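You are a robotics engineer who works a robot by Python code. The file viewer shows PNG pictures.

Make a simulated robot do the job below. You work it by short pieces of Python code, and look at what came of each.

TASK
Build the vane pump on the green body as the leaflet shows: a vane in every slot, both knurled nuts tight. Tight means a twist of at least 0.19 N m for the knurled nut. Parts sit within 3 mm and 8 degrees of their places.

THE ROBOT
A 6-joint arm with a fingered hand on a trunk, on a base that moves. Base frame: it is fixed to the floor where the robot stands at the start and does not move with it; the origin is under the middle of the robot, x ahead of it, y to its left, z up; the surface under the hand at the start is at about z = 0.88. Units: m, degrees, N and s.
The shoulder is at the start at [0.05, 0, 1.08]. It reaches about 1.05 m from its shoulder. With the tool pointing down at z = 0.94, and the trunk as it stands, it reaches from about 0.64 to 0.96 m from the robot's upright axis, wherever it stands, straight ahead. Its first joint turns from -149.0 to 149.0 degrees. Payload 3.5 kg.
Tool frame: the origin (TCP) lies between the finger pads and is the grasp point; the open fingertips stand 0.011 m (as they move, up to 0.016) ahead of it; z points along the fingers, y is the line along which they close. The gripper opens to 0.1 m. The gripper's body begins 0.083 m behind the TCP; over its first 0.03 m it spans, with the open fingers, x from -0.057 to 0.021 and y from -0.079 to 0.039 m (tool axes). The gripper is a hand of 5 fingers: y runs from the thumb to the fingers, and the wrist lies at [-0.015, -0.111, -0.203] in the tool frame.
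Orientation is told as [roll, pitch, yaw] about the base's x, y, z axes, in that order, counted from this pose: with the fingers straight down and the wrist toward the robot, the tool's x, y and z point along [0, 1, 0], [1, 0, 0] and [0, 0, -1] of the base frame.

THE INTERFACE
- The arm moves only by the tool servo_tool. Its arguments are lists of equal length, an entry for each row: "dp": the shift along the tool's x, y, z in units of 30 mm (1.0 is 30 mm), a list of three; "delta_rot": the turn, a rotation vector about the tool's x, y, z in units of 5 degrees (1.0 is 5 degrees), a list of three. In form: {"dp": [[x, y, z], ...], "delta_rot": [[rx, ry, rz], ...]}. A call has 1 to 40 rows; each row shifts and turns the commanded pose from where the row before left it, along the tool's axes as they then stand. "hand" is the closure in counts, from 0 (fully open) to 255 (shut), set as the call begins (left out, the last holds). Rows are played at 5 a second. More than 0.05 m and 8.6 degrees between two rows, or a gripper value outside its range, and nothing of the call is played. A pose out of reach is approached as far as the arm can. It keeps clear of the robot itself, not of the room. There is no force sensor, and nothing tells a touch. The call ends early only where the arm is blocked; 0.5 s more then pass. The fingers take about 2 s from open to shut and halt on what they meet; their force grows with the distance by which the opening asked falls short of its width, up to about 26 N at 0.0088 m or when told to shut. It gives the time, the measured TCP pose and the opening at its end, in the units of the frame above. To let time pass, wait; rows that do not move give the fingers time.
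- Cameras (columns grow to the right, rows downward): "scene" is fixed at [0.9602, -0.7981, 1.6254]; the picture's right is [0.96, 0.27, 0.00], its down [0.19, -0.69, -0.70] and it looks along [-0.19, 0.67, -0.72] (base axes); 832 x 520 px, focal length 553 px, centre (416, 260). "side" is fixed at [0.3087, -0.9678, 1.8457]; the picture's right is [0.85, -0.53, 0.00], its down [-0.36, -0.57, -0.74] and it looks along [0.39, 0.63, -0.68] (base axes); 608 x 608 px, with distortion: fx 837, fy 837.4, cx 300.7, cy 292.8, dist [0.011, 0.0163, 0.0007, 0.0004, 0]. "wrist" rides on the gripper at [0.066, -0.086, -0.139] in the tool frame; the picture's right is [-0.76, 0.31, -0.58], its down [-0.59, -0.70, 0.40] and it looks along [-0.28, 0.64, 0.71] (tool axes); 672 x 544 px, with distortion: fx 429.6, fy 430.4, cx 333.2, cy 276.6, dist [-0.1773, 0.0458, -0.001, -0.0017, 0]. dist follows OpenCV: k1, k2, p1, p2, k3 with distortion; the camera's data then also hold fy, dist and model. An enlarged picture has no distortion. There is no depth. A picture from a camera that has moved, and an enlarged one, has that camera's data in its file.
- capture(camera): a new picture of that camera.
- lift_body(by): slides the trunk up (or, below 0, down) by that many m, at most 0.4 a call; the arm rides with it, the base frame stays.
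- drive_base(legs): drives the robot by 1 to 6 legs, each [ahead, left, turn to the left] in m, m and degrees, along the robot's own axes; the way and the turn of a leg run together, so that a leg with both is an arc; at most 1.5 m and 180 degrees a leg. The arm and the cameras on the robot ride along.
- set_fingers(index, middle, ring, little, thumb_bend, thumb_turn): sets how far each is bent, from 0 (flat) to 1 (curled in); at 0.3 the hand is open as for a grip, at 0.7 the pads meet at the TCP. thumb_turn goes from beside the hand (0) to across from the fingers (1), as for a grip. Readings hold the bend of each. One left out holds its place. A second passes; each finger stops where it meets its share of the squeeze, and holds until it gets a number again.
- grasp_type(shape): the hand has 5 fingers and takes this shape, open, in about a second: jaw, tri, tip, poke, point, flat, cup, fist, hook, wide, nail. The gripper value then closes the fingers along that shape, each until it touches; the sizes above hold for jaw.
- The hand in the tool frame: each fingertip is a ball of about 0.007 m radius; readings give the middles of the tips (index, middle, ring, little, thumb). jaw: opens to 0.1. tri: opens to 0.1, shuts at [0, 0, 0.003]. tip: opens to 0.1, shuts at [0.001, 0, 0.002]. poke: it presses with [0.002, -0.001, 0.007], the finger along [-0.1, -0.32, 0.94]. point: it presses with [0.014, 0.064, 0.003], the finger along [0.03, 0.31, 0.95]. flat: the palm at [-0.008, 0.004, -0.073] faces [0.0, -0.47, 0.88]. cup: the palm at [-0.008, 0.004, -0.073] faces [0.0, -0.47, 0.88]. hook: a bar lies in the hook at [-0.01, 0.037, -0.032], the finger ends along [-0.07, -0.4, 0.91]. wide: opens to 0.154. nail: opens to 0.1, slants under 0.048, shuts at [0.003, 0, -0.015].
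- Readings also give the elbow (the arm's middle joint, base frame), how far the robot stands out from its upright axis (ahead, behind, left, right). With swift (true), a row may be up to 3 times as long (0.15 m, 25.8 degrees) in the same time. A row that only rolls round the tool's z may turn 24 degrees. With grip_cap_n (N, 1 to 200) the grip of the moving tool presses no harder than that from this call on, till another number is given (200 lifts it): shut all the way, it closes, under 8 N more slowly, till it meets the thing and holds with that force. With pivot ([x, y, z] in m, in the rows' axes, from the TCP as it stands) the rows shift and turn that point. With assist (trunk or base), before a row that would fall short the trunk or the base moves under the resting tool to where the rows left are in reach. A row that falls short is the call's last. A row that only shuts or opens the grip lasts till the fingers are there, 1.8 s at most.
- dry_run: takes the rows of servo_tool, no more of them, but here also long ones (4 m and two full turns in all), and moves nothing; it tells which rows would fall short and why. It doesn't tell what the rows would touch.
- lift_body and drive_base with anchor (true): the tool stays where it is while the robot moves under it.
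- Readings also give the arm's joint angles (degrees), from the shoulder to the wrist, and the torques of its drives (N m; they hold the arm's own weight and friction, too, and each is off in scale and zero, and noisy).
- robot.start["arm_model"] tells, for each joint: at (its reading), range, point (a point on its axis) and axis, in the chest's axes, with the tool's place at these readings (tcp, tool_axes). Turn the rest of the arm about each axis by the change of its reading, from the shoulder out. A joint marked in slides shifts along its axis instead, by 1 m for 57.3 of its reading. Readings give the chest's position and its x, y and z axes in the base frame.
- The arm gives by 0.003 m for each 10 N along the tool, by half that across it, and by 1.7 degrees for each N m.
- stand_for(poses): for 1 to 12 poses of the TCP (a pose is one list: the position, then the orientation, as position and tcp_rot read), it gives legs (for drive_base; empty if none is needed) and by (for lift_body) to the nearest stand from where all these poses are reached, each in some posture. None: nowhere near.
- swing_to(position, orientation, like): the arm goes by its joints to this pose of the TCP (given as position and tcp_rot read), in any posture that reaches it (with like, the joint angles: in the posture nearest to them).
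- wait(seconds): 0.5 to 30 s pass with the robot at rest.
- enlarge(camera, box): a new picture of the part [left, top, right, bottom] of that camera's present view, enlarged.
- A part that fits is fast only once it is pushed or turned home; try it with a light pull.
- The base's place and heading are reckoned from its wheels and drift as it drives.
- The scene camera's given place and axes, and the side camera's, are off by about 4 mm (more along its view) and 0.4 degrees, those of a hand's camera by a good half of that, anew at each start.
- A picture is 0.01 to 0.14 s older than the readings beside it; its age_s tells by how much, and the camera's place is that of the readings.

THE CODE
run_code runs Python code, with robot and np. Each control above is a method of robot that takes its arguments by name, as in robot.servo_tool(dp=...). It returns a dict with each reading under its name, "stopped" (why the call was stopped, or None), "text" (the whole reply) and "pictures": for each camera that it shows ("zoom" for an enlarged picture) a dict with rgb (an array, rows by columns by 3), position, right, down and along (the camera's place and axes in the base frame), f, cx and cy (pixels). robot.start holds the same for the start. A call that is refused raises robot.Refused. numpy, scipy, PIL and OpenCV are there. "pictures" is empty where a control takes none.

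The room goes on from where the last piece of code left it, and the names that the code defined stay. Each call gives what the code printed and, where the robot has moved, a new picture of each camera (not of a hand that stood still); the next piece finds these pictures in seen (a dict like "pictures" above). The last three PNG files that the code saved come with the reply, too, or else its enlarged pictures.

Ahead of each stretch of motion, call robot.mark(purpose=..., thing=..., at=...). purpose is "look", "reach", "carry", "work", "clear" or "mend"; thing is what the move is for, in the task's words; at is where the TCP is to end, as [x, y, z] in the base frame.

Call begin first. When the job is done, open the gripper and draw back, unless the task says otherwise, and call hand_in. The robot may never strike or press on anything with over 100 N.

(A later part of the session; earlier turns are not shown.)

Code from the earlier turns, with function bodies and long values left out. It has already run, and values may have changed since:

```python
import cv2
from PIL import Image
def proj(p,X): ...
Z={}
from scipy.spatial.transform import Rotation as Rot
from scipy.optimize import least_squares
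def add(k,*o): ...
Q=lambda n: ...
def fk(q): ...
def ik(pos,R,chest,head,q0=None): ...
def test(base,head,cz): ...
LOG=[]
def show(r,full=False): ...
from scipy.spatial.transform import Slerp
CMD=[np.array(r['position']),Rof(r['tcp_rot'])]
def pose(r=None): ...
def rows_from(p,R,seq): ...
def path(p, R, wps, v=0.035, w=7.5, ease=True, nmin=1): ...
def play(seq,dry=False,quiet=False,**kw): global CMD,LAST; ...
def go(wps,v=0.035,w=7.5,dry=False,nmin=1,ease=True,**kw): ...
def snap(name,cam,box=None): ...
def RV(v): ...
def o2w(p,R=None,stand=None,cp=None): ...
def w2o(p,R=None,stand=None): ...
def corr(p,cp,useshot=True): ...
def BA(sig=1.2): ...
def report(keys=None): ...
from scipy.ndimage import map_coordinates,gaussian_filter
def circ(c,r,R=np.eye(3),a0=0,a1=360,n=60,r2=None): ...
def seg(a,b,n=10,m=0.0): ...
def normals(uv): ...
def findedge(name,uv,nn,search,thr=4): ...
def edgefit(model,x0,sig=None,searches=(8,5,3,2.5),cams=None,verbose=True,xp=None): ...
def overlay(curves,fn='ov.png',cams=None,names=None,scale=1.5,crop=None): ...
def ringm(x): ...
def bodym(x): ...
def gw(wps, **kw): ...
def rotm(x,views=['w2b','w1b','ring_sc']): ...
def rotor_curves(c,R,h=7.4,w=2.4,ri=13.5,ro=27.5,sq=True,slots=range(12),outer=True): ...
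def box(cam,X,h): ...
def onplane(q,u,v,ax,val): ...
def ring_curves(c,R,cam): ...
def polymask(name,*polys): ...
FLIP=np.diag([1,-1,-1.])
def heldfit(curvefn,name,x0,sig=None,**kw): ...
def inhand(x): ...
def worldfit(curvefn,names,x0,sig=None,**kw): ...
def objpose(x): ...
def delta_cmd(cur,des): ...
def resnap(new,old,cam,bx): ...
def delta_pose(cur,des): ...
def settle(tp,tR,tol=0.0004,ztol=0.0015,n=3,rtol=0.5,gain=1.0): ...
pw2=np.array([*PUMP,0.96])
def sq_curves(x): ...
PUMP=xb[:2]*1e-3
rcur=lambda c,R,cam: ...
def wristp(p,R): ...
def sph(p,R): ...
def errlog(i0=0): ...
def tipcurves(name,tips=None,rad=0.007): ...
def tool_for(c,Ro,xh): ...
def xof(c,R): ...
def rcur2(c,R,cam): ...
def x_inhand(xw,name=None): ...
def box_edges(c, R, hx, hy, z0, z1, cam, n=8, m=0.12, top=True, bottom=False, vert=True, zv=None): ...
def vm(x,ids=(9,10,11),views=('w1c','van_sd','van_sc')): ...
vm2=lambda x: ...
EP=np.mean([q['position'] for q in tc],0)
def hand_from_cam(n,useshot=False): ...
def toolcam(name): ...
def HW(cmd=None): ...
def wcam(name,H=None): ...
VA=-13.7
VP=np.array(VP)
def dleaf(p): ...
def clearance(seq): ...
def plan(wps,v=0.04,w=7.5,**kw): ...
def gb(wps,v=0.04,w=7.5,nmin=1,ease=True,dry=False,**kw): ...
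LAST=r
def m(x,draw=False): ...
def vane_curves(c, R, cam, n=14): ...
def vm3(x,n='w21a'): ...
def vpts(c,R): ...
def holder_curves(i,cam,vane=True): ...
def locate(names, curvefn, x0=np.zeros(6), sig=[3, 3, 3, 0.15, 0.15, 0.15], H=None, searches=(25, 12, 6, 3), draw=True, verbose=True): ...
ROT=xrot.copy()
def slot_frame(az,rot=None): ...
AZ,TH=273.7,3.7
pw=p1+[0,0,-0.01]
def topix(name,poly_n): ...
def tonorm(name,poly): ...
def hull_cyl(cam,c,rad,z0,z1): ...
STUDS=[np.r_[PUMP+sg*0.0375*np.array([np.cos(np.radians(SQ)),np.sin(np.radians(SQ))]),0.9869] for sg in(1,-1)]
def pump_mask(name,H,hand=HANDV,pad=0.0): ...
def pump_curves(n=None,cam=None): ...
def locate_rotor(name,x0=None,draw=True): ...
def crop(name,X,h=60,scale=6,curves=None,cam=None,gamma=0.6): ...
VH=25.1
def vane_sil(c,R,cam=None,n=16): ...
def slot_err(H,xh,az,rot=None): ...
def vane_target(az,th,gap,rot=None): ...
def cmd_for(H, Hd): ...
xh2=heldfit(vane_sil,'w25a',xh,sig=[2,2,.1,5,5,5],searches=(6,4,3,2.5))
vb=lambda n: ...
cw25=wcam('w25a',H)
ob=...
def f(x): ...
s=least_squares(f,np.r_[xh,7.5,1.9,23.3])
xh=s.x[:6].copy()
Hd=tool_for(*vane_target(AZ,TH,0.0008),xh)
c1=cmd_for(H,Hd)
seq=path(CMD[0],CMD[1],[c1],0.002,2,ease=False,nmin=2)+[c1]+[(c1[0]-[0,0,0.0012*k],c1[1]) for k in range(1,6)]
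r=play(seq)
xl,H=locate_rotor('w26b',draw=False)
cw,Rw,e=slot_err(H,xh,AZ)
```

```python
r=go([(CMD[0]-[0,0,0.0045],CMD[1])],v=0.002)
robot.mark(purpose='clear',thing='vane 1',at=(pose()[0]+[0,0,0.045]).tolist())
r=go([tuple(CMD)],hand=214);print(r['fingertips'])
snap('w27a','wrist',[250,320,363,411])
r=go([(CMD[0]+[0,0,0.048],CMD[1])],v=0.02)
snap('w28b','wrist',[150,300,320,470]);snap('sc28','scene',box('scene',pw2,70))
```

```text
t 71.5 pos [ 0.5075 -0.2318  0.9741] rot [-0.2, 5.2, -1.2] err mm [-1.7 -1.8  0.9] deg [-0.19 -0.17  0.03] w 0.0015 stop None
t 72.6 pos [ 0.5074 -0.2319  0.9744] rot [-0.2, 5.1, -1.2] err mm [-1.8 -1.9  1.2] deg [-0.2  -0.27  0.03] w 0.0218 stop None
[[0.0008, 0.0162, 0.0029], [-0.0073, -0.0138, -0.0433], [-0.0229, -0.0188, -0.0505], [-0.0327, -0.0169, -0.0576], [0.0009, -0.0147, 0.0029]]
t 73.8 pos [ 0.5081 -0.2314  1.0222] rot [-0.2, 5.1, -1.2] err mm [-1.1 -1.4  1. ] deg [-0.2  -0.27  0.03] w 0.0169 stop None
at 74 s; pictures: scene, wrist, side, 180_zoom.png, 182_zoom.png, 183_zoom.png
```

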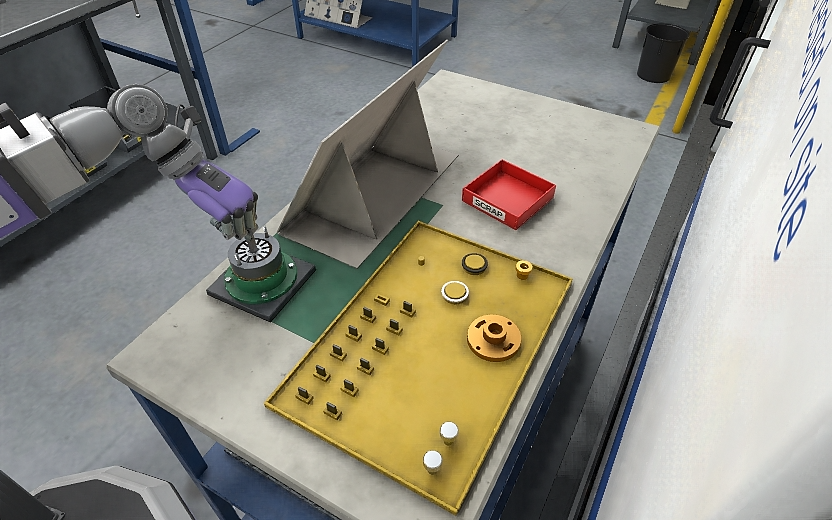

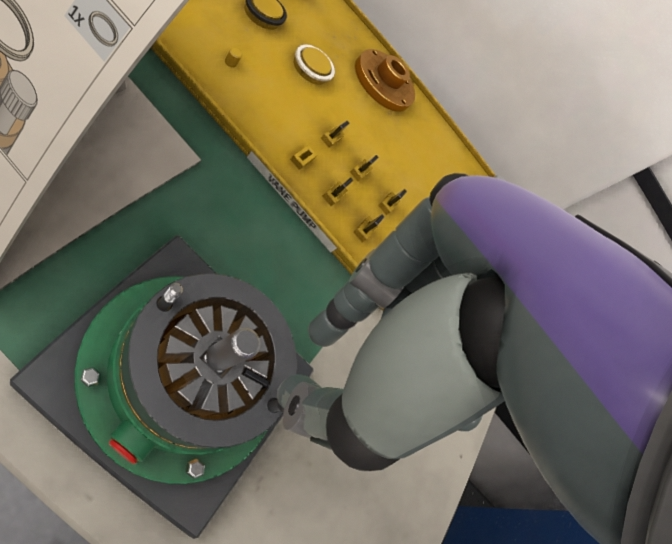

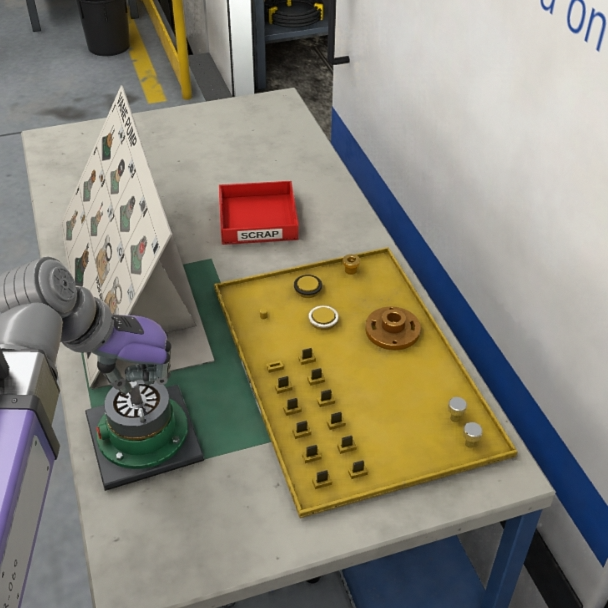

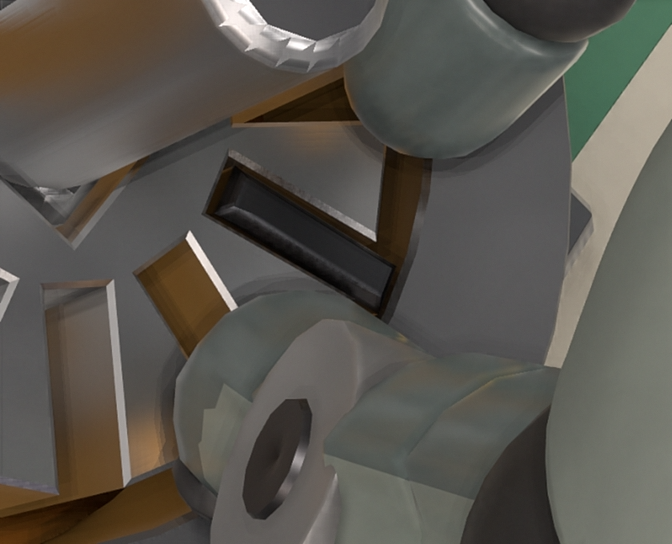

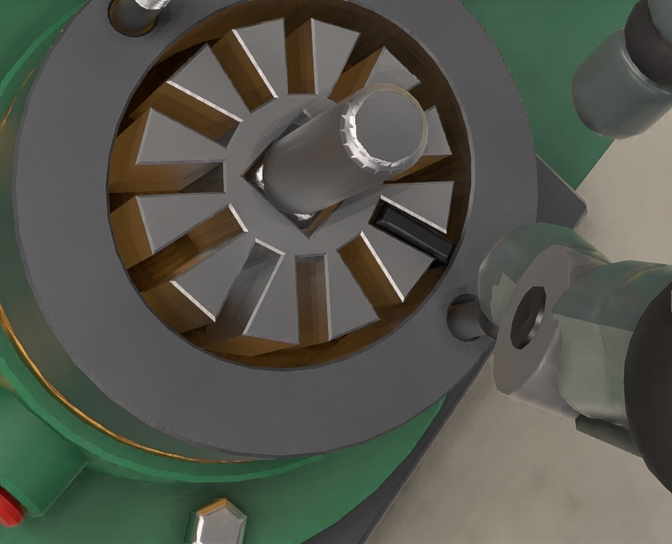

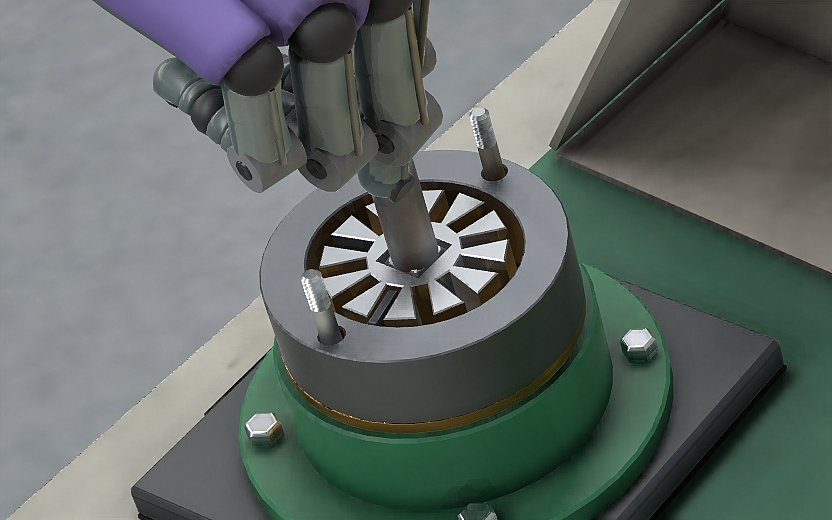

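```python
def rawnorm(poly):
    p=Z['S0wrist'];K=np.array([[p['f'],0,p['cx']],[0,p['fy'],p['cy']],[0,0,1]])
    return cv2.undistortPoints(np.array(poly,float)[:,None],K,np.array(p['dist']))[:,0]
OPENM=[tonorm('w20a',[(470,-60),(420,55),(364,102),(360,152),(408,192),(485,165),(545,110),(620,60),(700,-60)]),
       tonorm('w20a',[(700,0),(586,106),(516,218),(479,320),(415,313),(380,283),(318,271),(265,323),(263,392),(284,469),(372,504),(436,560),(700,560)]),
       rawnorm([(430,200),(345,385),(325,415),(327,452),(358,476),(402,466),(484,436),(500,410),(526,484),(586,544),(672,544),(672,270),(470,175)])]
LEFT=set(range(1,12));DONE=[273.7];VLOG=[]
def coarse(name,cam,cs,rng=4.5,step=.25):
    im=cv2.GaussianBlur(Z[name]['rgb'].astype(np.float32),(0,0),1.5)
    gx=cv2.Sobel(im,cv2.CV_32F,1,0);gy=cv2.Sobel(im,cv2.CV_32F,0,1)
    if 'mask' in Z[name]: gx[Z[name]['mask']]=0;gy[Z[name]['mask']]=0
    pts=np.vstack(cs);nn=np.vstack([normals(proj(cam,c)) for c in cs]);best=(-1,None);Hh,Ww=im.shape[:2]
    for dx in np.arange(-rng,rng+.01,step):
        for dy in np.arange(-rng,rng+.01,step):
            uv=proj(cam,pts-[dx*1e-3,dy*1e-3,0]).astype(int);ok=(uv[:,0]>=0)&(uv[:,0]<Ww)&(uv[:,1]>=0)&(uv[:,1]<Hh)
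            g=np.linalg.norm(gx[uv[ok,1],uv[ok,0]]*nn[ok,:1]+gy[uv[ok,1],uv[ok,0]]*nn[ok,1:],axis=1);sc=np.sqrt(g).sum()
            if sc>best[0]: best=(sc,np.array([dx,dy,0,0,0,0.]))
    return best[1]
def xin(H,c,Ro):
    ch=H[1].T@(c-H[0]);Rh=H[1].T@Ro;n=-Rh[:,2];t=np.degrees(np.cross([0,0,1],n)[:2]);Rr=(RV([*t,0])@FLIP).T@Rh
    return np.r_[ch*1e3,t,np.degrees(np.arctan2(Rr[1,0],Rr[0,0]))]
XPICK=np.array([0.4,0.2,-2.4,-4.0,0,4.0]);TRAYERR=np.array([-0.3,1.2,0.0])*1e-3
RVW=RV([0,0,VA+180])
def locate_tray(name,i):
    H=HW();cam=wcam(name,H);polymask(name,*[topix(name,m_) for m_ in OPENM])
    vis=[j for j in range(12) if (abs(proj(cam,VP[j])[0]-[336,272])<[380,320]).all() and np.linalg.norm(VP[j]-VP[i])<0.11]
    cf=lambda n,cam:[c for j in vis for c in holder_curves(j,cam,j in LEFT)]
    return locate([name],cf,x0=coarse(name,cam,cf(name,cam)),sig=[3,3,1,.15,.15,.2],searches=(6,4,3))
def reach_vane(i,k):
    p,R=tool_for(VP[i],RVW,XPICK);p=p-TRAYERR;p0=HW()[0]
    robot.mark(purpose='reach',thing='vane %d'%k,at=w2o(p).tolist())
    wps=[]
    if p0[2]<1.015: wps.append((p0*[1,1,0]+[0,0,1.018],HW()[1]))
    f=0.4;mid=p0+(p-p0)*f;mid[2]=1.025;mid[1]=min(mid[1],-0.255)
    wps+=[(mid,Slerp([0,1],Rot.from_matrix([HW()[1],R]))([0.55]).as_matrix()[0]),(p+[-0.006,0,0.045],R),(p+[0,0,0.018],R),(p,R)]
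    seq=plan(wps,v=0.04);seq=seq+[seq[-1]];assert clearance(seq)[0]>0.012,clearance(seq)
    r=play(seq,hand=212)
    n='p%d'%k;snap(n,'wrist',[200,310,440,520]);xl,H=locate_tray(n,i);xv_=xin(H,VP[i],RVW);print('vane in tool',np.round(xv_,2))
    return H,xv_
H,xv_=reach_vane(1,2)
```

```text
t 77.5 pos [ 0.7229 -0.2434  0.91  ] rot [0.2, 4.0, 72.0] err mm [-0.5 -1.3  1.9] deg [-0.09  0.08 -0.04] w 0.0168 stop None
fit [-0.02  1.44  0.89  0.06  0.15 -0.11] n 401 of 810 medabs 0.38 sd [0.05 0.02 0.09 0.06 0.09 0.03]
vane in tool [ 0.6  -0.05 -1.49 -3.98 -0.16  4.1 ]
at 78 s; pictures: scene, wrist, side, ov.png
```

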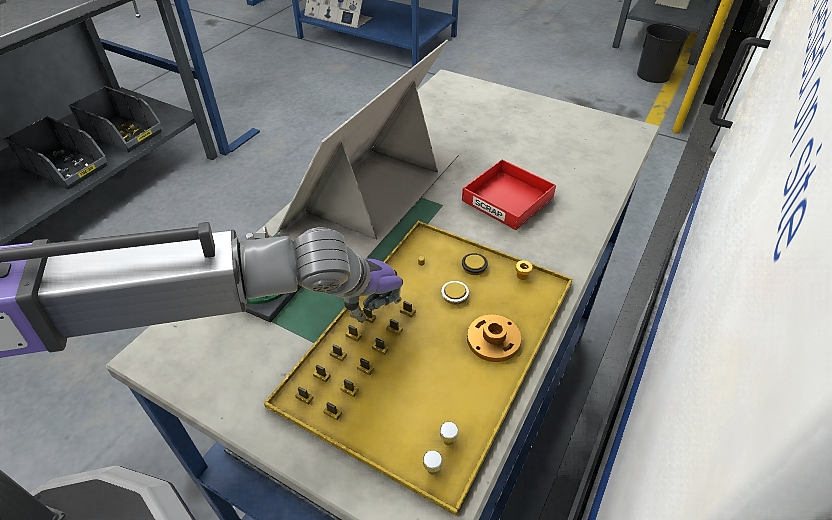

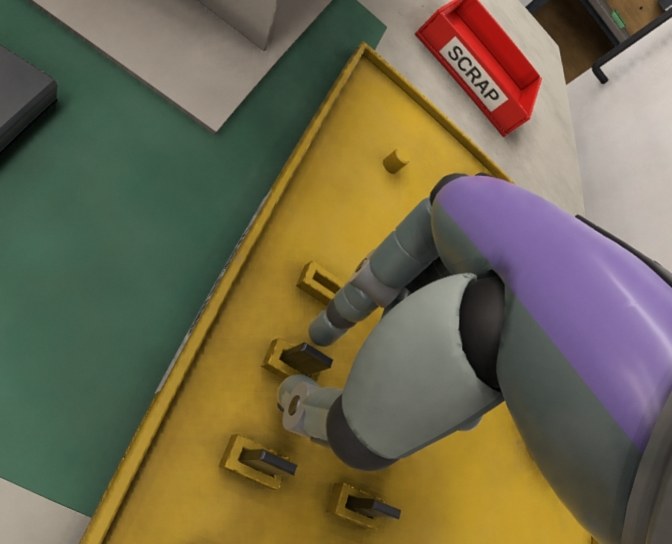

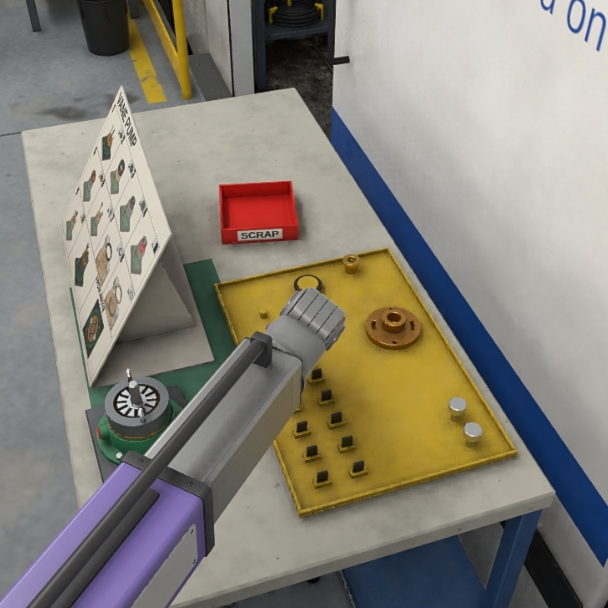

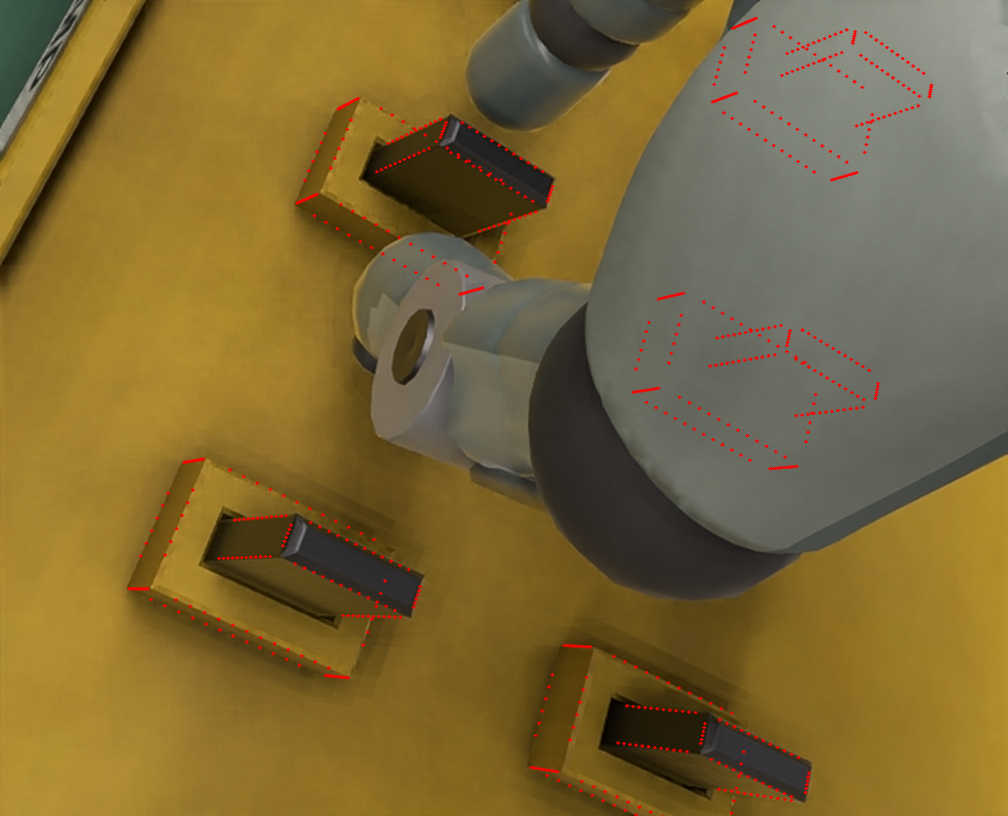

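```python
def toolcam_at(name,H):
    q=Q(name);q['position']=H[1].T@(q['position']-H[0])
    for k in('right','down','along'): q[k]=H[1].T@q[k]
    return q
_,H24=locate_rotor('w24b',draw=False);_,H26=locate_rotor('w26b',draw=False)
qs=toolcam_at('sd24',H24);qw=toolcam('w24a');qc=toolcam_at('sc24',H24)
def f(x): return np.r_[proj(qs,np.array([x[3],x[0],x[1]])*1e-3)[0]-[248,277],(proj(qw,np.array([x[2],x[0],x[1]])*1e-3)[0]-[329,326])/3]
s=least_squares(f,[-20,-13,9,-9]);print('thumb IP y,z,x+,x-',s.x,s.fun)
print('disc radius',29/qs['f']*np.linalg.norm(qs['position'])*1e3)
qw=toolcam('w24b')
for nm,uv,x_ in[('index DIP',(525,140),.004),('index PIP',(612,22),.006)]: print(nm,onplane(qw,*uv,0,x_)*1e3)
print('mid PIP',onplane(qc,441,215,0,-0.016)*1e3,'ring PIP',onplane(qc,378,241,0,-0.035)*1e3)
Image.fromarray(np.hstack([crop('sd26',H26[0]+[0,0,0.012],150,3),crop('sd24',H24[0]+[0,0,0.012],150,3)])).save('c.png')
```

```text
fit [ 1.49 -0.75  1.07  0.15  0.   -0.03] n 202 of 264 medabs 0.20 sd [0.07 0.06 0.16 0.11 0.11 0.06]
fit [ 0.6  -0.67  0.91  0.02 -0.09 -0.1 ] n 185 of 264 medabs 0.19 sd [0.06 0.05 0.15 0.12 0.12 0.06]
thumb IP y,z,x+,x- [-11.6406  -2.4962   3.0134   3.692 ] [-0.  0.  0. -0.]
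disc radius 6.62928102399732
index DIP [  4.       9.4072 -15.0149]
index PIP [  6.      20.3382 -30.1171]
mid PIP [-16.      22.0466 -26.8086] ring PIP [-35.      14.3481 -33.6726]
sd26 crop origin 154 115 scale 3
sd24 crop origin 147 86 scale 3
at 78 s; pictures: c.png
```

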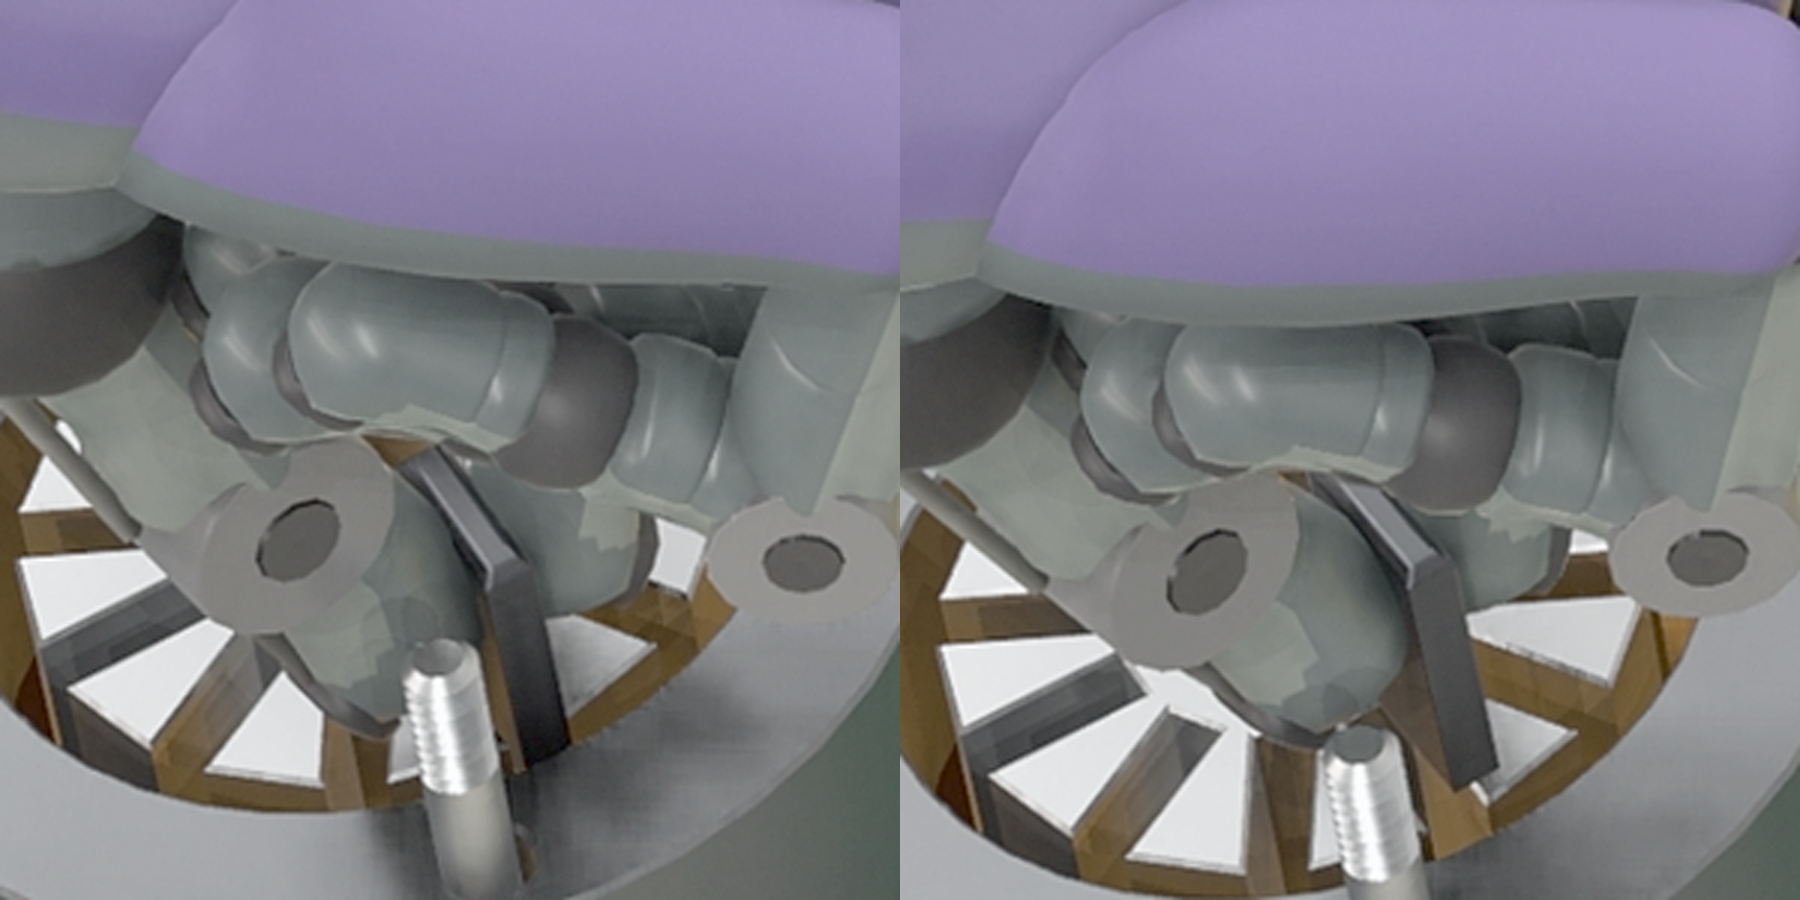

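```python
qs=toolcam_at('sd26',H26)
print('wrist pin',onplane(toolcam('w24a'),329,326,0,0.0095)*1e3)
for nm,uv,x_ in[('pin',(298,541),-.0075),('disc low',(270,633),-.0075),('disc left',(200,590),-.0075),('lever',(135,537),-.002),('rod',(10,400),0),('nail top',(262,640),0),('nail tip',(390,738),0),('index nail',(655,550),0.002)]:
    print(nm,np.round(onplane(qs,154+uv[0]/3,115+uv[1]/3,0,x_)*1e3,1))
PLAN=[(243.7,-26.3),(303.7,33.7),(333.7,63.7),(3.7,93.7),(33.7,123.7),(63.7,-26.3),(93.7,3.7),(123.7,33.7),(153.7,63.7),(183.7,93.7),(213.7,123.7),(213.7,-56.3)]
xe=np.array([0.3,0.0,-3.3,-5,0,4.5])
for az,th in PLAN:
    p,R=tool_for(*vane_target(az,th,-0.009),xe)
    q,ok=ik(*w2o(p,R),np.array([0.0872,-0.6774,1.171]),-1.09)
    print(az,th,'studs',[np.round(R.T@(s_-p)*1e3,1).tolist() for s_ in STUDS],'shaft',np.round(R.T@(np.r_[PUMP,0.998]-p)*1e3,1),'slide %.1f'%q[3],'leaf %.3f'%clearance([w2o(p,R)])[0])
```

```text
wrist pin [  9.5    -19.6552 -17.2149]
pin [ -7.5 -15.9 -16.6]
disc low [ -7.5 -18.6  -8. ]
disc left [ -7.5 -23.6 -15.2]
lever [ -2.  -26.3 -16.8]
rod [  0.  -34.  -33.3]
nail top [  0.  -16.7   1.1]
nail tip [ 0.  -7.4 16.7]
index nail [ 2.  15.1  9.1]
243.7 -26.3 studs [[57.5, -15.4, -10.2], [-13.0, 10.0, -12.4]] shaft [ 22.2  -3.7 -22.4] slide 4.4 leaf 0.090
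303.7 33.7 studs [[51.4, 21.8, -13.5], [-6.0, -26.3, -9.3]] shaft [ 22.7  -3.2 -22.4] slide 1.1 leaf 0.078
333.7 63.7 studs [[35.6, 33.1, -14.5], [10.0, -37.2, -8.3]] shaft [ 22.8  -3.  -22.4] slide 2.0 leaf 0.052
3.7 93.7 studs [[16.0, 34.8, -14.6], [29.1, -38.8, -8.2]] shaft [ 22.6  -2.9 -22.5] slide 4.3 leaf 0.032
33.7 123.7 studs [[-1.8, 26.6, -13.9], [46.5, -30.6, -8.9]] shaft [ 22.3  -3.  -22.4] slide 7.2 leaf 0.027
63.7 -26.3 studs [[13.9, -12.0, -10.5], [-56.6, 13.5, -12.7]] shaft [-21.4  -0.2 -22.7] slide 6.9 leaf 0.066
93.7 3.7 studs [[15.7, 7.5, -12.2], [-58.1, -5.6, -11.1]] shaft [-21.2  -0.  -22.7] slide 4.1 leaf 0.059
123.7 33.7 studs [[7.2, 25.3, -13.8], [-50.2, -22.8, -9.6]] shaft [-21.5   0.3 -22.7] slide 2.0 leaf 0.049
153.7 63.7 studs [[-8.9, 36.5, -14.8], [-34.4, -33.7, -8.6]] shaft [-21.6   0.4 -22.7] slide 1.3 leaf 0.047
183.7 93.7 studs [[-28.4, 38.3, -14.9], [-15.3, -35.3, -8.5]] shaft [-21.9   0.5 -22.8] slide 2.4 leaf 0.054
213.7 123.7 studs [[-46.0, 30.0, -14.2], [2.3, -27.1, -9.2]] shaft [-21.8   0.5 -22.8] slide 4.7 leaf 0.068
213.7 -56.3 studs [[46.6, -31.5, -8.8], [-1.7, 25.7, -13.8]] shaft [ 22.4  -3.8 -22.4] slide 7.3 leaf 0.051
at 78 s; pictures: none, as the robot has not moved
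```

```python
PUMPERR=np.array([0.8,-0.6,0.7])*1e-3
XEQ=np.array([0.0,0.2,-1.2,-1.0,0,0.5])   # change from the pose at the pick to the pose in the settled pinch
def fit_vane(name,x0,zp,draw=True):
    q=toolcam(name);m=lambda x:[(name,cv) for cv in vane_sil(*inhand(x))];best=None
    im=np.stack([gaussian_filter(Z[name]['rgb'][...,c].astype(float),1.0) for c in range(3)])
    def score(x):
        sc=0
        for _,cv in m(x):
            uv=proj(q,cv);nn=normals(uv);a=uv-.5+2*nn;b=uv-.5-2*nn
            d=np.stack([map_coordinates(im[c],a.T[::-1],order=1)-map_coordinates(im[c],b.T[::-1],order=1) for c in range(3)])
            sc+=np.sqrt(np.minimum(np.linalg.norm(d,axis=0),50)).sum()
        return sc
    c0=np.array(x0,float);c0[2]=zp;cand=[]
    for dx in np.arange(-1.5,1.51,.3):
        for dy in np.arange(-1.5,1.51,.25):
            for dt in(-3,-1.5,0,1.5,3):
                x=c0+[dx,dy,0,dt,0,0];cand.append((score(x),x))
    cand.sort(key=lambda t:-t[0])
    for _,x in cand[:8]:
        x=edgefit(m,x,sig=[3,3,.15,5,5,5],cams={name:q},searches=(8,5,3,2.5),verbose=False,xp=c0);sc=score(x)
        if best is None or sc>best[0]: best=(sc,x)
    x=edgefit(m,best[1],sig=[3,3,.15,5,5,5],cams={name:q},searches=(2.5,),xp=c0)
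    print('  y at the pinch %.2f'%(x[1]-np.radians(x[3])*(2.6-x[2])))
    if draw: overlay(m(x),'ovv.png',cams={name:q},scale=1)
    return x
def look_slot(tag,az,xh,zp):
    a,b='a'+tag,'b'+tag;snap(a,'wrist',[250,320,363,411])
    H=HW();uv=proj(dict(wcam('w24b',H),**{k:Z['S0wrist'][k] for k in('f','fy','cx','cy','dist')}),ROT[:3]*1e-3)[0]
    snap(b,'wrist',[uv[0]-88,uv[1]-76,uv[0]+88,uv[1]+76])
    snap('sc'+tag,'scene',box('scene',np.r_[PUMP,0.972],70));snap('sd'+tag,'side',box('side',np.r_[PUMP,0.972],51))
    xl,H=locate_rotor(b);xh=fit_vane(a,xh,zp);cw,Rw,e=slot_err(H,xh,az)
    vb=lambda n:box_edges(cw,Rw,7.45,1.92,-24.3,-.8,Q(n),bottom=True,n=5)
    top=np.hstack([np.array(Image.open('ovv.png')),np.array(Image.open('ov.png').resize((672,544)))])
    bot=np.hstack([crop(n,cw+[0,0,-0.014],56,6,vb(n)) for n in('sc'+tag,'sd'+tag)])
    Image.fromarray(np.vstack([top,bot])).save('c.png')
    import os;os.remove('ov.png');os.remove('ovv.png')
    return H,xh,e
def carry_vane(i,k,az,th,xv_):
    r=play([tuple(CMD)]*3,hand=255,grip_cap_n=10);LEFT.discard(i)
    xh=xv_+XEQ;p,R=tool_for(*vane_target(az,th,0.0035),xh);p=p-PUMPERR;p0,R0_=HW()
    robot.mark(purpose='carry',thing='vane %d'%k,at=w2o(p).tolist())
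    sl=lambda f:Slerp([0,1],Rot.from_matrix([R0_,R]))([f]).as_matrix()[0]
    mid=p0+(p-p0)*0.5;mid[2]=1.025;mid[1]=min(mid[1],-0.25)
    near=p+(mid-p)*0.3;near[2]=1.03
    wps=[(p0+[0,0,0.012],R0_),(p0+[-0.002,0,0.04],R0_),(mid,sl(.5)),(near,sl(.9)),(p+[0,0,0.025],R),(p,R)]
    seq=plan(wps,v=0.035);a=path(CMD[0],CMD[1],[(CMD[0]+[0,0,0.008],CMD[1])],v=0.004,ease=False)
    seq=a+[s_ for s_ in seq if s_[0][2]>CMD[0][2]+0.012];seq=seq+[seq[-1]];cl=clearance(seq);assert cl[0]>0.012,cl
    r=play(seq);print(r['fingertips'][0],r['fingertips'][4])
    return look_slot(str(k),az,xh,xh[2])
AZ,TH=243.7,-26.3
H,xh,e=carry_vane(1,2,AZ,TH,xv_)
```

```text
t 79.8 pos [ 0.723  -0.2434  0.9099] rot [0.2, 4.0, 72.0] err mm [-0.4 -1.3  1.8] deg [-0.09  0.08 -0.04] w 0.0019 stop None
t 85.4 pos [ 0.4949 -0.2291  0.9858] rot [0.1, 4.9, -31.2] err mm [-3.  -1.4 -1.3] deg [-0.24 -0.15  0.02] w 0.0 stop None
[0.0025, 0.0074, 0.002] [0.0014, -0.0056, 0.0035]
fit [-0.5  -0.45  0.1  -0.07 -0.09 -0.06] n 199 of 264 medabs 0.23 sd [0.05 0.07 0.14 0.12 0.11 0.05]
fit [ 1.04 -0.72 -2.66 -5.52 -0.7   4.16] n 61 of 75 medabs 0.31 sd [0.08 0.1  0.15 0.13 0.14 0.26]
  y at the pinch -0.21
vane bottom vs slot: radial 0.20 across -1.80 gap 2.95 | yaw -0.48 lean radial -0.60 across -0.60
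sc2 crop origin 286 228 scale 6
sd2 crop origin 235 311 scale 6
at 85 s; pictures: scene, wrist, side, c.png
```

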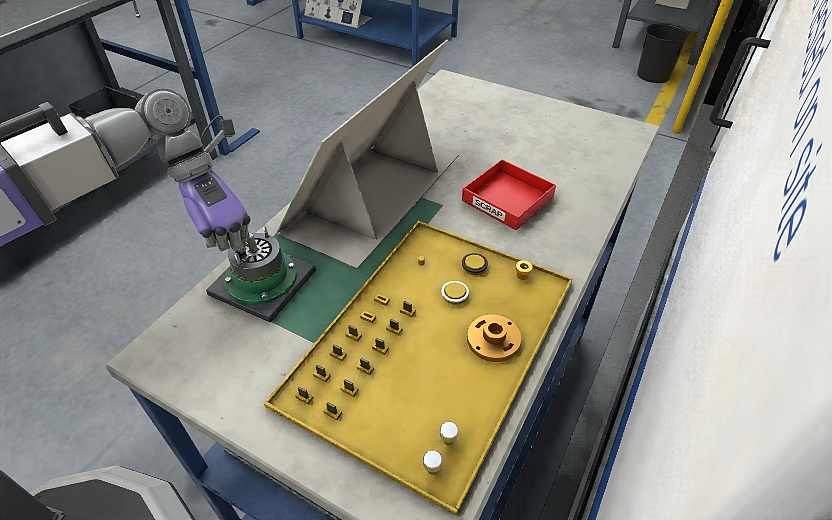

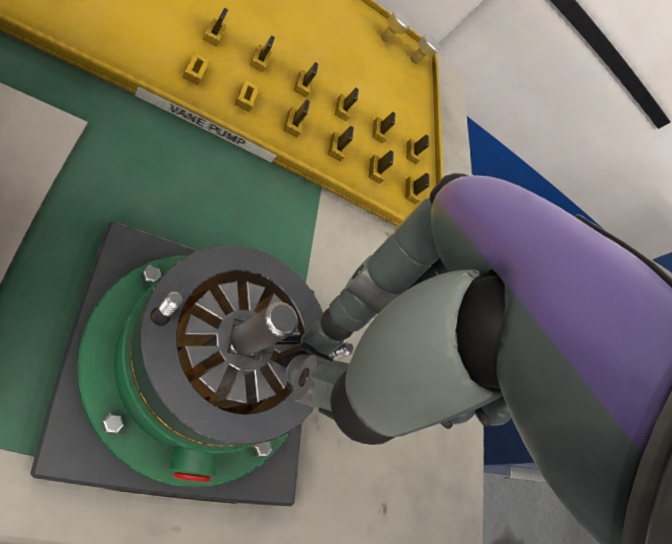

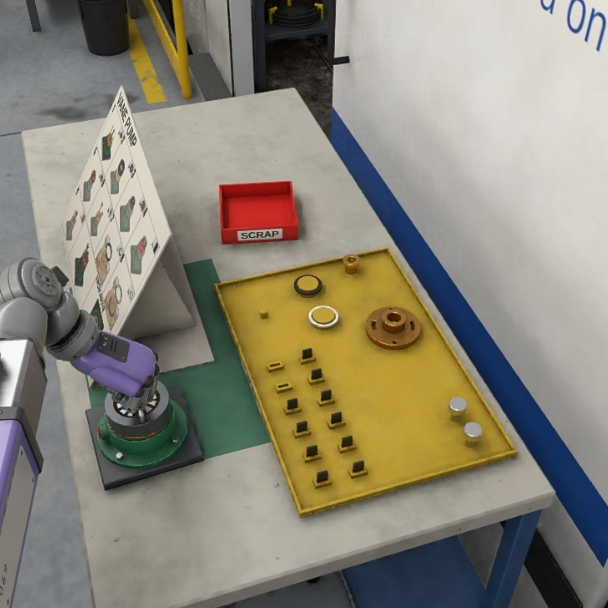

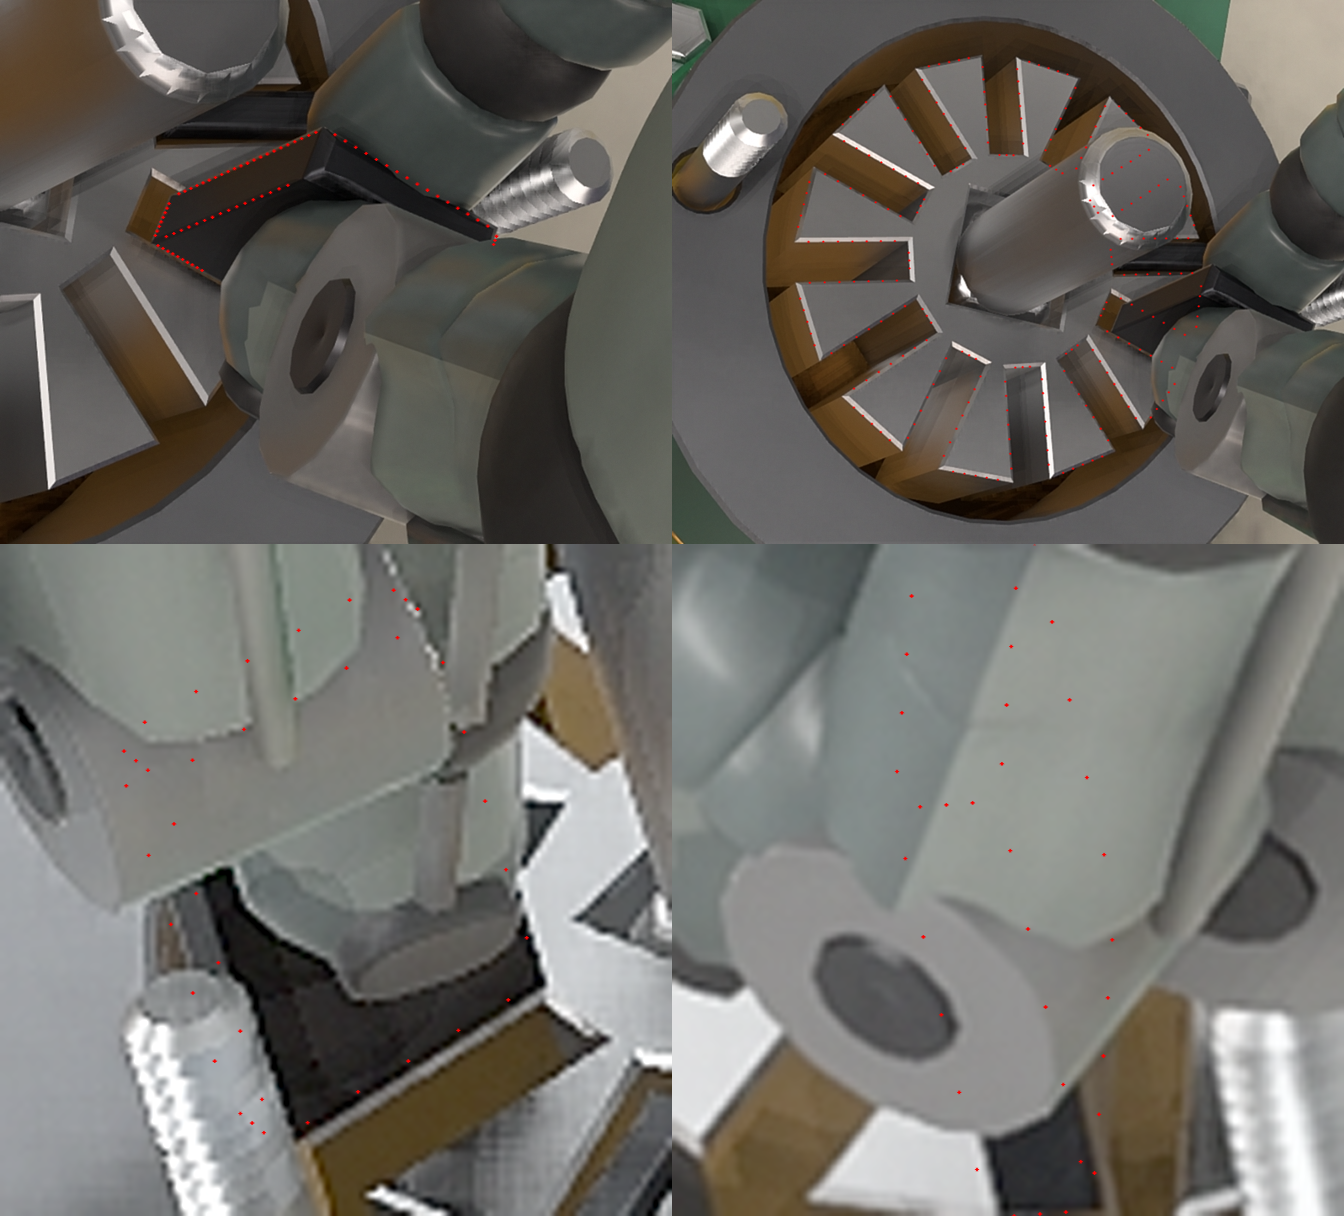

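```python
def along_ray(xh,dz):
    d=xh[:3]*1e-3+[0,0,0.02]-EP;x=np.array(xh,float);x[:3]+=d/d[2]*dz;return x
def enter(k,az,th,H,xh,e):
    g=min(e[2]*1e-3,0.0025)
    Hd=tool_for(*vane_target(az,th,g),xh);c1=cmd_for(H,Hd);n=int(np.ceil((g+0.004)/0.0016))
    seq=path(CMD[0],CMD[1],[c1],0.002,2,ease=False,nmin=1)+[c1]+[(c1[0]-[0,0,(g+0.004)*j/n],c1[1]) for j in range(1,n+1)]
    r=play(seq)
    a,b='ia%d'%k,'ib%d'%k;snap(a,'wrist',[250,320,363,411]);snap(b,'wrist',[170,265,346,417])
    xl,H2=locate_rotor(b,draw=False);print('hand vs wanted',np.round((H2[0]-Hd[0])*1e3+[0,0,(g+0.004)*1e3],2),'torque',r['joint torques'][1])
    cw,Rw,e2=slot_err(H2,xh,az)
    q=toolcam(a);overlay([(a,cv) for cv in vane_sil(*inhand(xh))],'in.png',cams={a:q},scale=1.5)
    return H2,e2
xh=along_ray(xh,0.6);slot_err(H,xh,AZ)
H2,e2=enter(2,AZ,TH,H,xh,e)
```

```text
vane bottom vs slot: radial 0.45 across -1.54 gap 2.32 | yaw -0.48 lean radial -0.60 across -0.60
t 87.0 pos [ 0.4975 -0.2305  0.9798] rot [0.7, 5.7, -30.6] err mm [-2.1 -2.2 -1. ] deg [-0.12 -0.04  0.08] w 0.0 stop None
fit [-0.45 -0.69  0.45 -0.03 -0.1  -0.42] n 190 of 264 medabs 0.24 sd [0.04 0.06 0.14 0.12 0.11 0.05]
hand vs wanted [ 0.04 -0.24  0.36] torque 15.07
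vane bottom vs slot: radial 0.18 across 0.15 gap -3.64 | yaw -0.35 lean radial 0.04 across 0.01
at 87 s; pictures: scene, wrist, side, in.png
```

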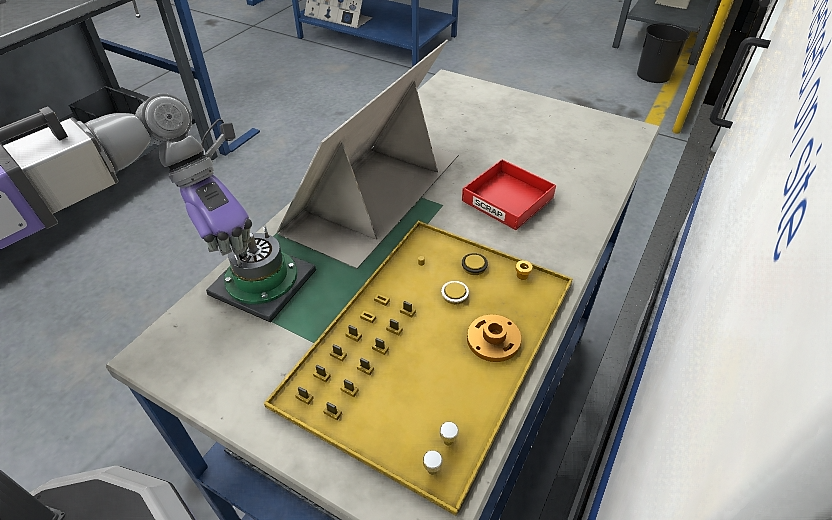

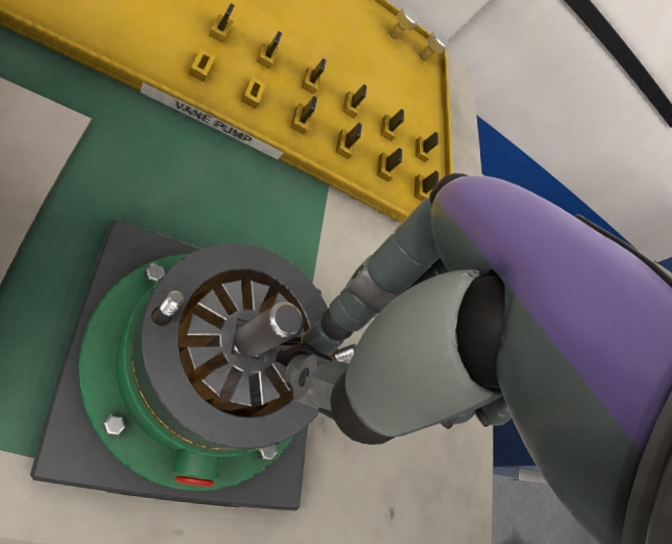

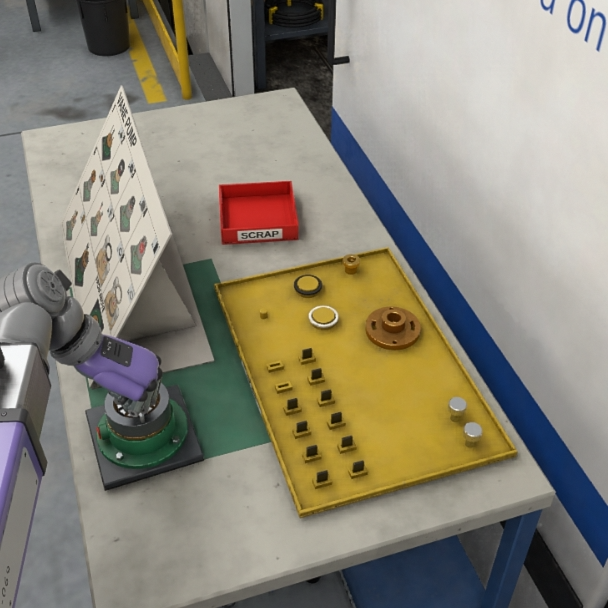

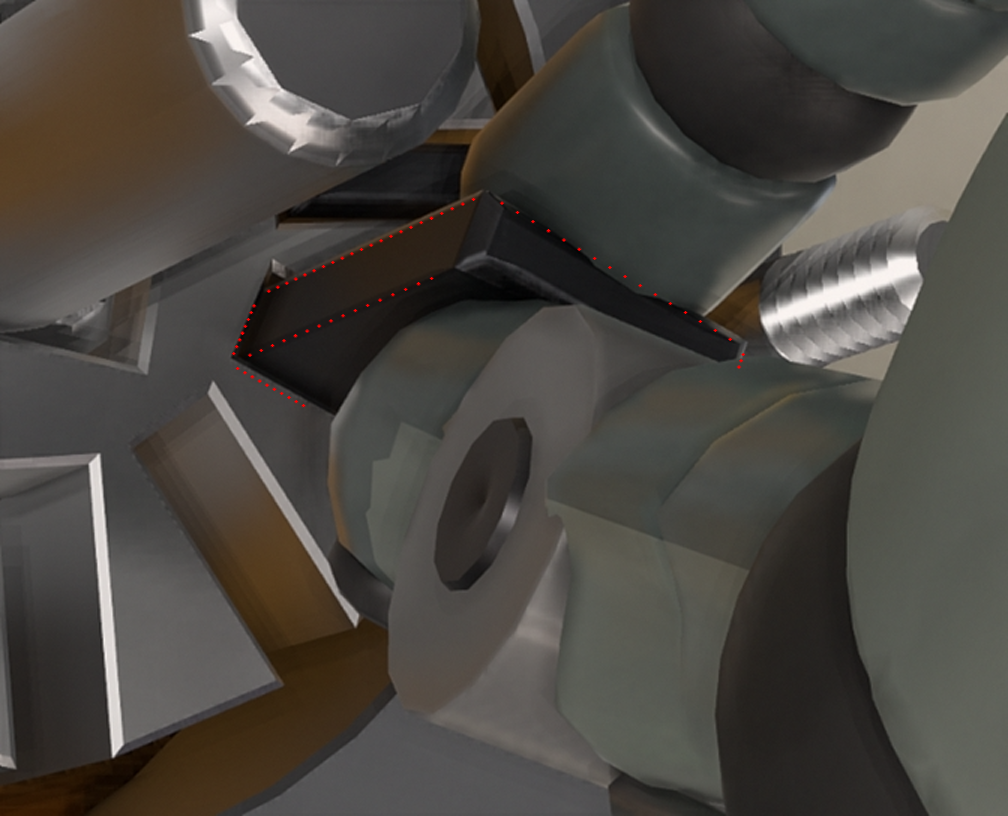

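```python
def seated_fit(name,H,az):
    # height of a released vane's top over the rotor's top, by edge strength
    cam=wcam(name,H);c,a,rc=slot_frame(az);R=RV([0,0,a])
    im=np.stack([gaussian_filter(Z[name]['rgb'][...,k].astype(float),1.5) for k in range(3)]).mean(0);out=[]
    for h in np.arange(-0.5,20,1.0):
        pts=np.array([[x,y,h] for x in np.linspace(-5,5,7) for y in(-.7,0,.7)])*1e-3@R.T+c;uv=proj(cam,pts)
        out.append(map_coordinates(im,uv.T[::-1],order=1,mode='nearest').mean())
    return np.round(out).astype(int)
def finish(k,az,H2,e2,depth):
    d=depth*1e-3+e2[2]*1e-3
    if d>0.0007: r=go([(CMD[0]-[0,0,d],CMD[1])],v=0.002)
    robot.mark(purpose='clear',thing='vane %d'%k,at=(pose()[0]+[0,0,0.04]).tolist())
    r=go([tuple(CMD)],hand=229)
    n='r%d'%k;snap(n,'wrist',[250,320,363,411]);DONE.append(az)
    Image.fromarray(Z[n]['rgb']).save('rel.png')
    print('brightness up the slot',seated_fit(n,(H2[0]-[0,0,max(d,0)],H2[1]),az))
finish(2,AZ,H2,e2,9.5)
XEQ=np.array([0.3,-0.2,-0.8,-1.4,-0.2,0.3])
def reach_vane(i,k,dx=0):
    p,R=tool_for(VP[i],RVW,XPICK+[dx,0,0,0,0,0]);p=p-TRAYERR;p0,R0_=HW()
    robot.mark(purpose='reach',thing='vane %d'%k,at=w2o(p).tolist())
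    sl=lambda f:Slerp([0,1],Rot.from_matrix([R0_,R]))([f]).as_matrix()[0]
    mid=p0+(p-p0)*0.4;mid[2]=1.025;mid[1]=min(mid[1],-0.255)
    wps=[(p0*[1,1,0]+[0,0,1.0],R0_),(p0*[1,1,0]+[0.002,-0.002,1.018],R0_),(mid,sl(.55)),(p+[-0.006,0,0.045],R),(p+[0,0,0.018],R),(p,R)]
    seq=plan(wps,v=0.04);seq=path(CMD[0],CMD[1],[(CMD[0]+[0,0,0.018],CMD[1])],v=0.009,ease=False)+[s_ for j,s_ in enumerate(seq) if j>3 or s_[0][2]>CMD[0][2]+0.024]
    seq=seq+[seq[-1]];assert clearance(seq)[0]>0.012,clearance(seq)
    r=play(seq,hand=212)
    n='p%d'%k;snap(n,'wrist',[200,310,440,520]);xl,H=locate_tray(n,i);xv_=xin(H,VP[i],RVW);print('vane in tool',np.round(xv_,2))
    return H,xv_
TRAYERR=np.array([-0.1,1.4,0.6])*1e-3;XPICK=np.array([0.4,0.0,-1.9,-4.5,0,4.2])
H,xv_=reach_vane(2,3)
snap('chk','scene',box('scene',pw2,70));Image.fromarray(Z['chk']['rgb']).save('chk.png')
```

```text
t 88.3 pos [ 0.4982 -0.2292  0.9748] rot [0.7, 5.7, -30.6] err mm [-1.4 -0.9 -0.1] deg [-0.12 -0.04  0.08] w 0.0 stop None
t 89.8 pos [ 0.4984 -0.2292  0.9747] rot [0.7, 5.7, -30.6] err mm [-1.2 -0.9 -0.2] deg [-0.12 -0.04  0.08] w 0.02 stop None
brightness up the slot [33 33 34 69 70 91 89 98 73 78 72 73 77 70 69 69 56 50 51 46 45]
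t 95.4 pos [ 0.7114 -0.2877  0.9098] rot [0.2, 4.7, 71.9] err mm [-1.3 -2.9  1.8] deg [-0.28  0.14  0.06] w 0.0251 stop None
fit [-2.09  0.21  0.97 -0.03  0.12 -0.1 ] n 407 of 810 medabs 0.37 sd [0.05 0.02 0.09 0.06 0.09 0.03]
vane in tool [-1.12  1.77 -1.68 -4.56 -0.11  4.29]
at 98 s; pictures: scene, wrist, side, rel.png, ov.png, chk.png
```

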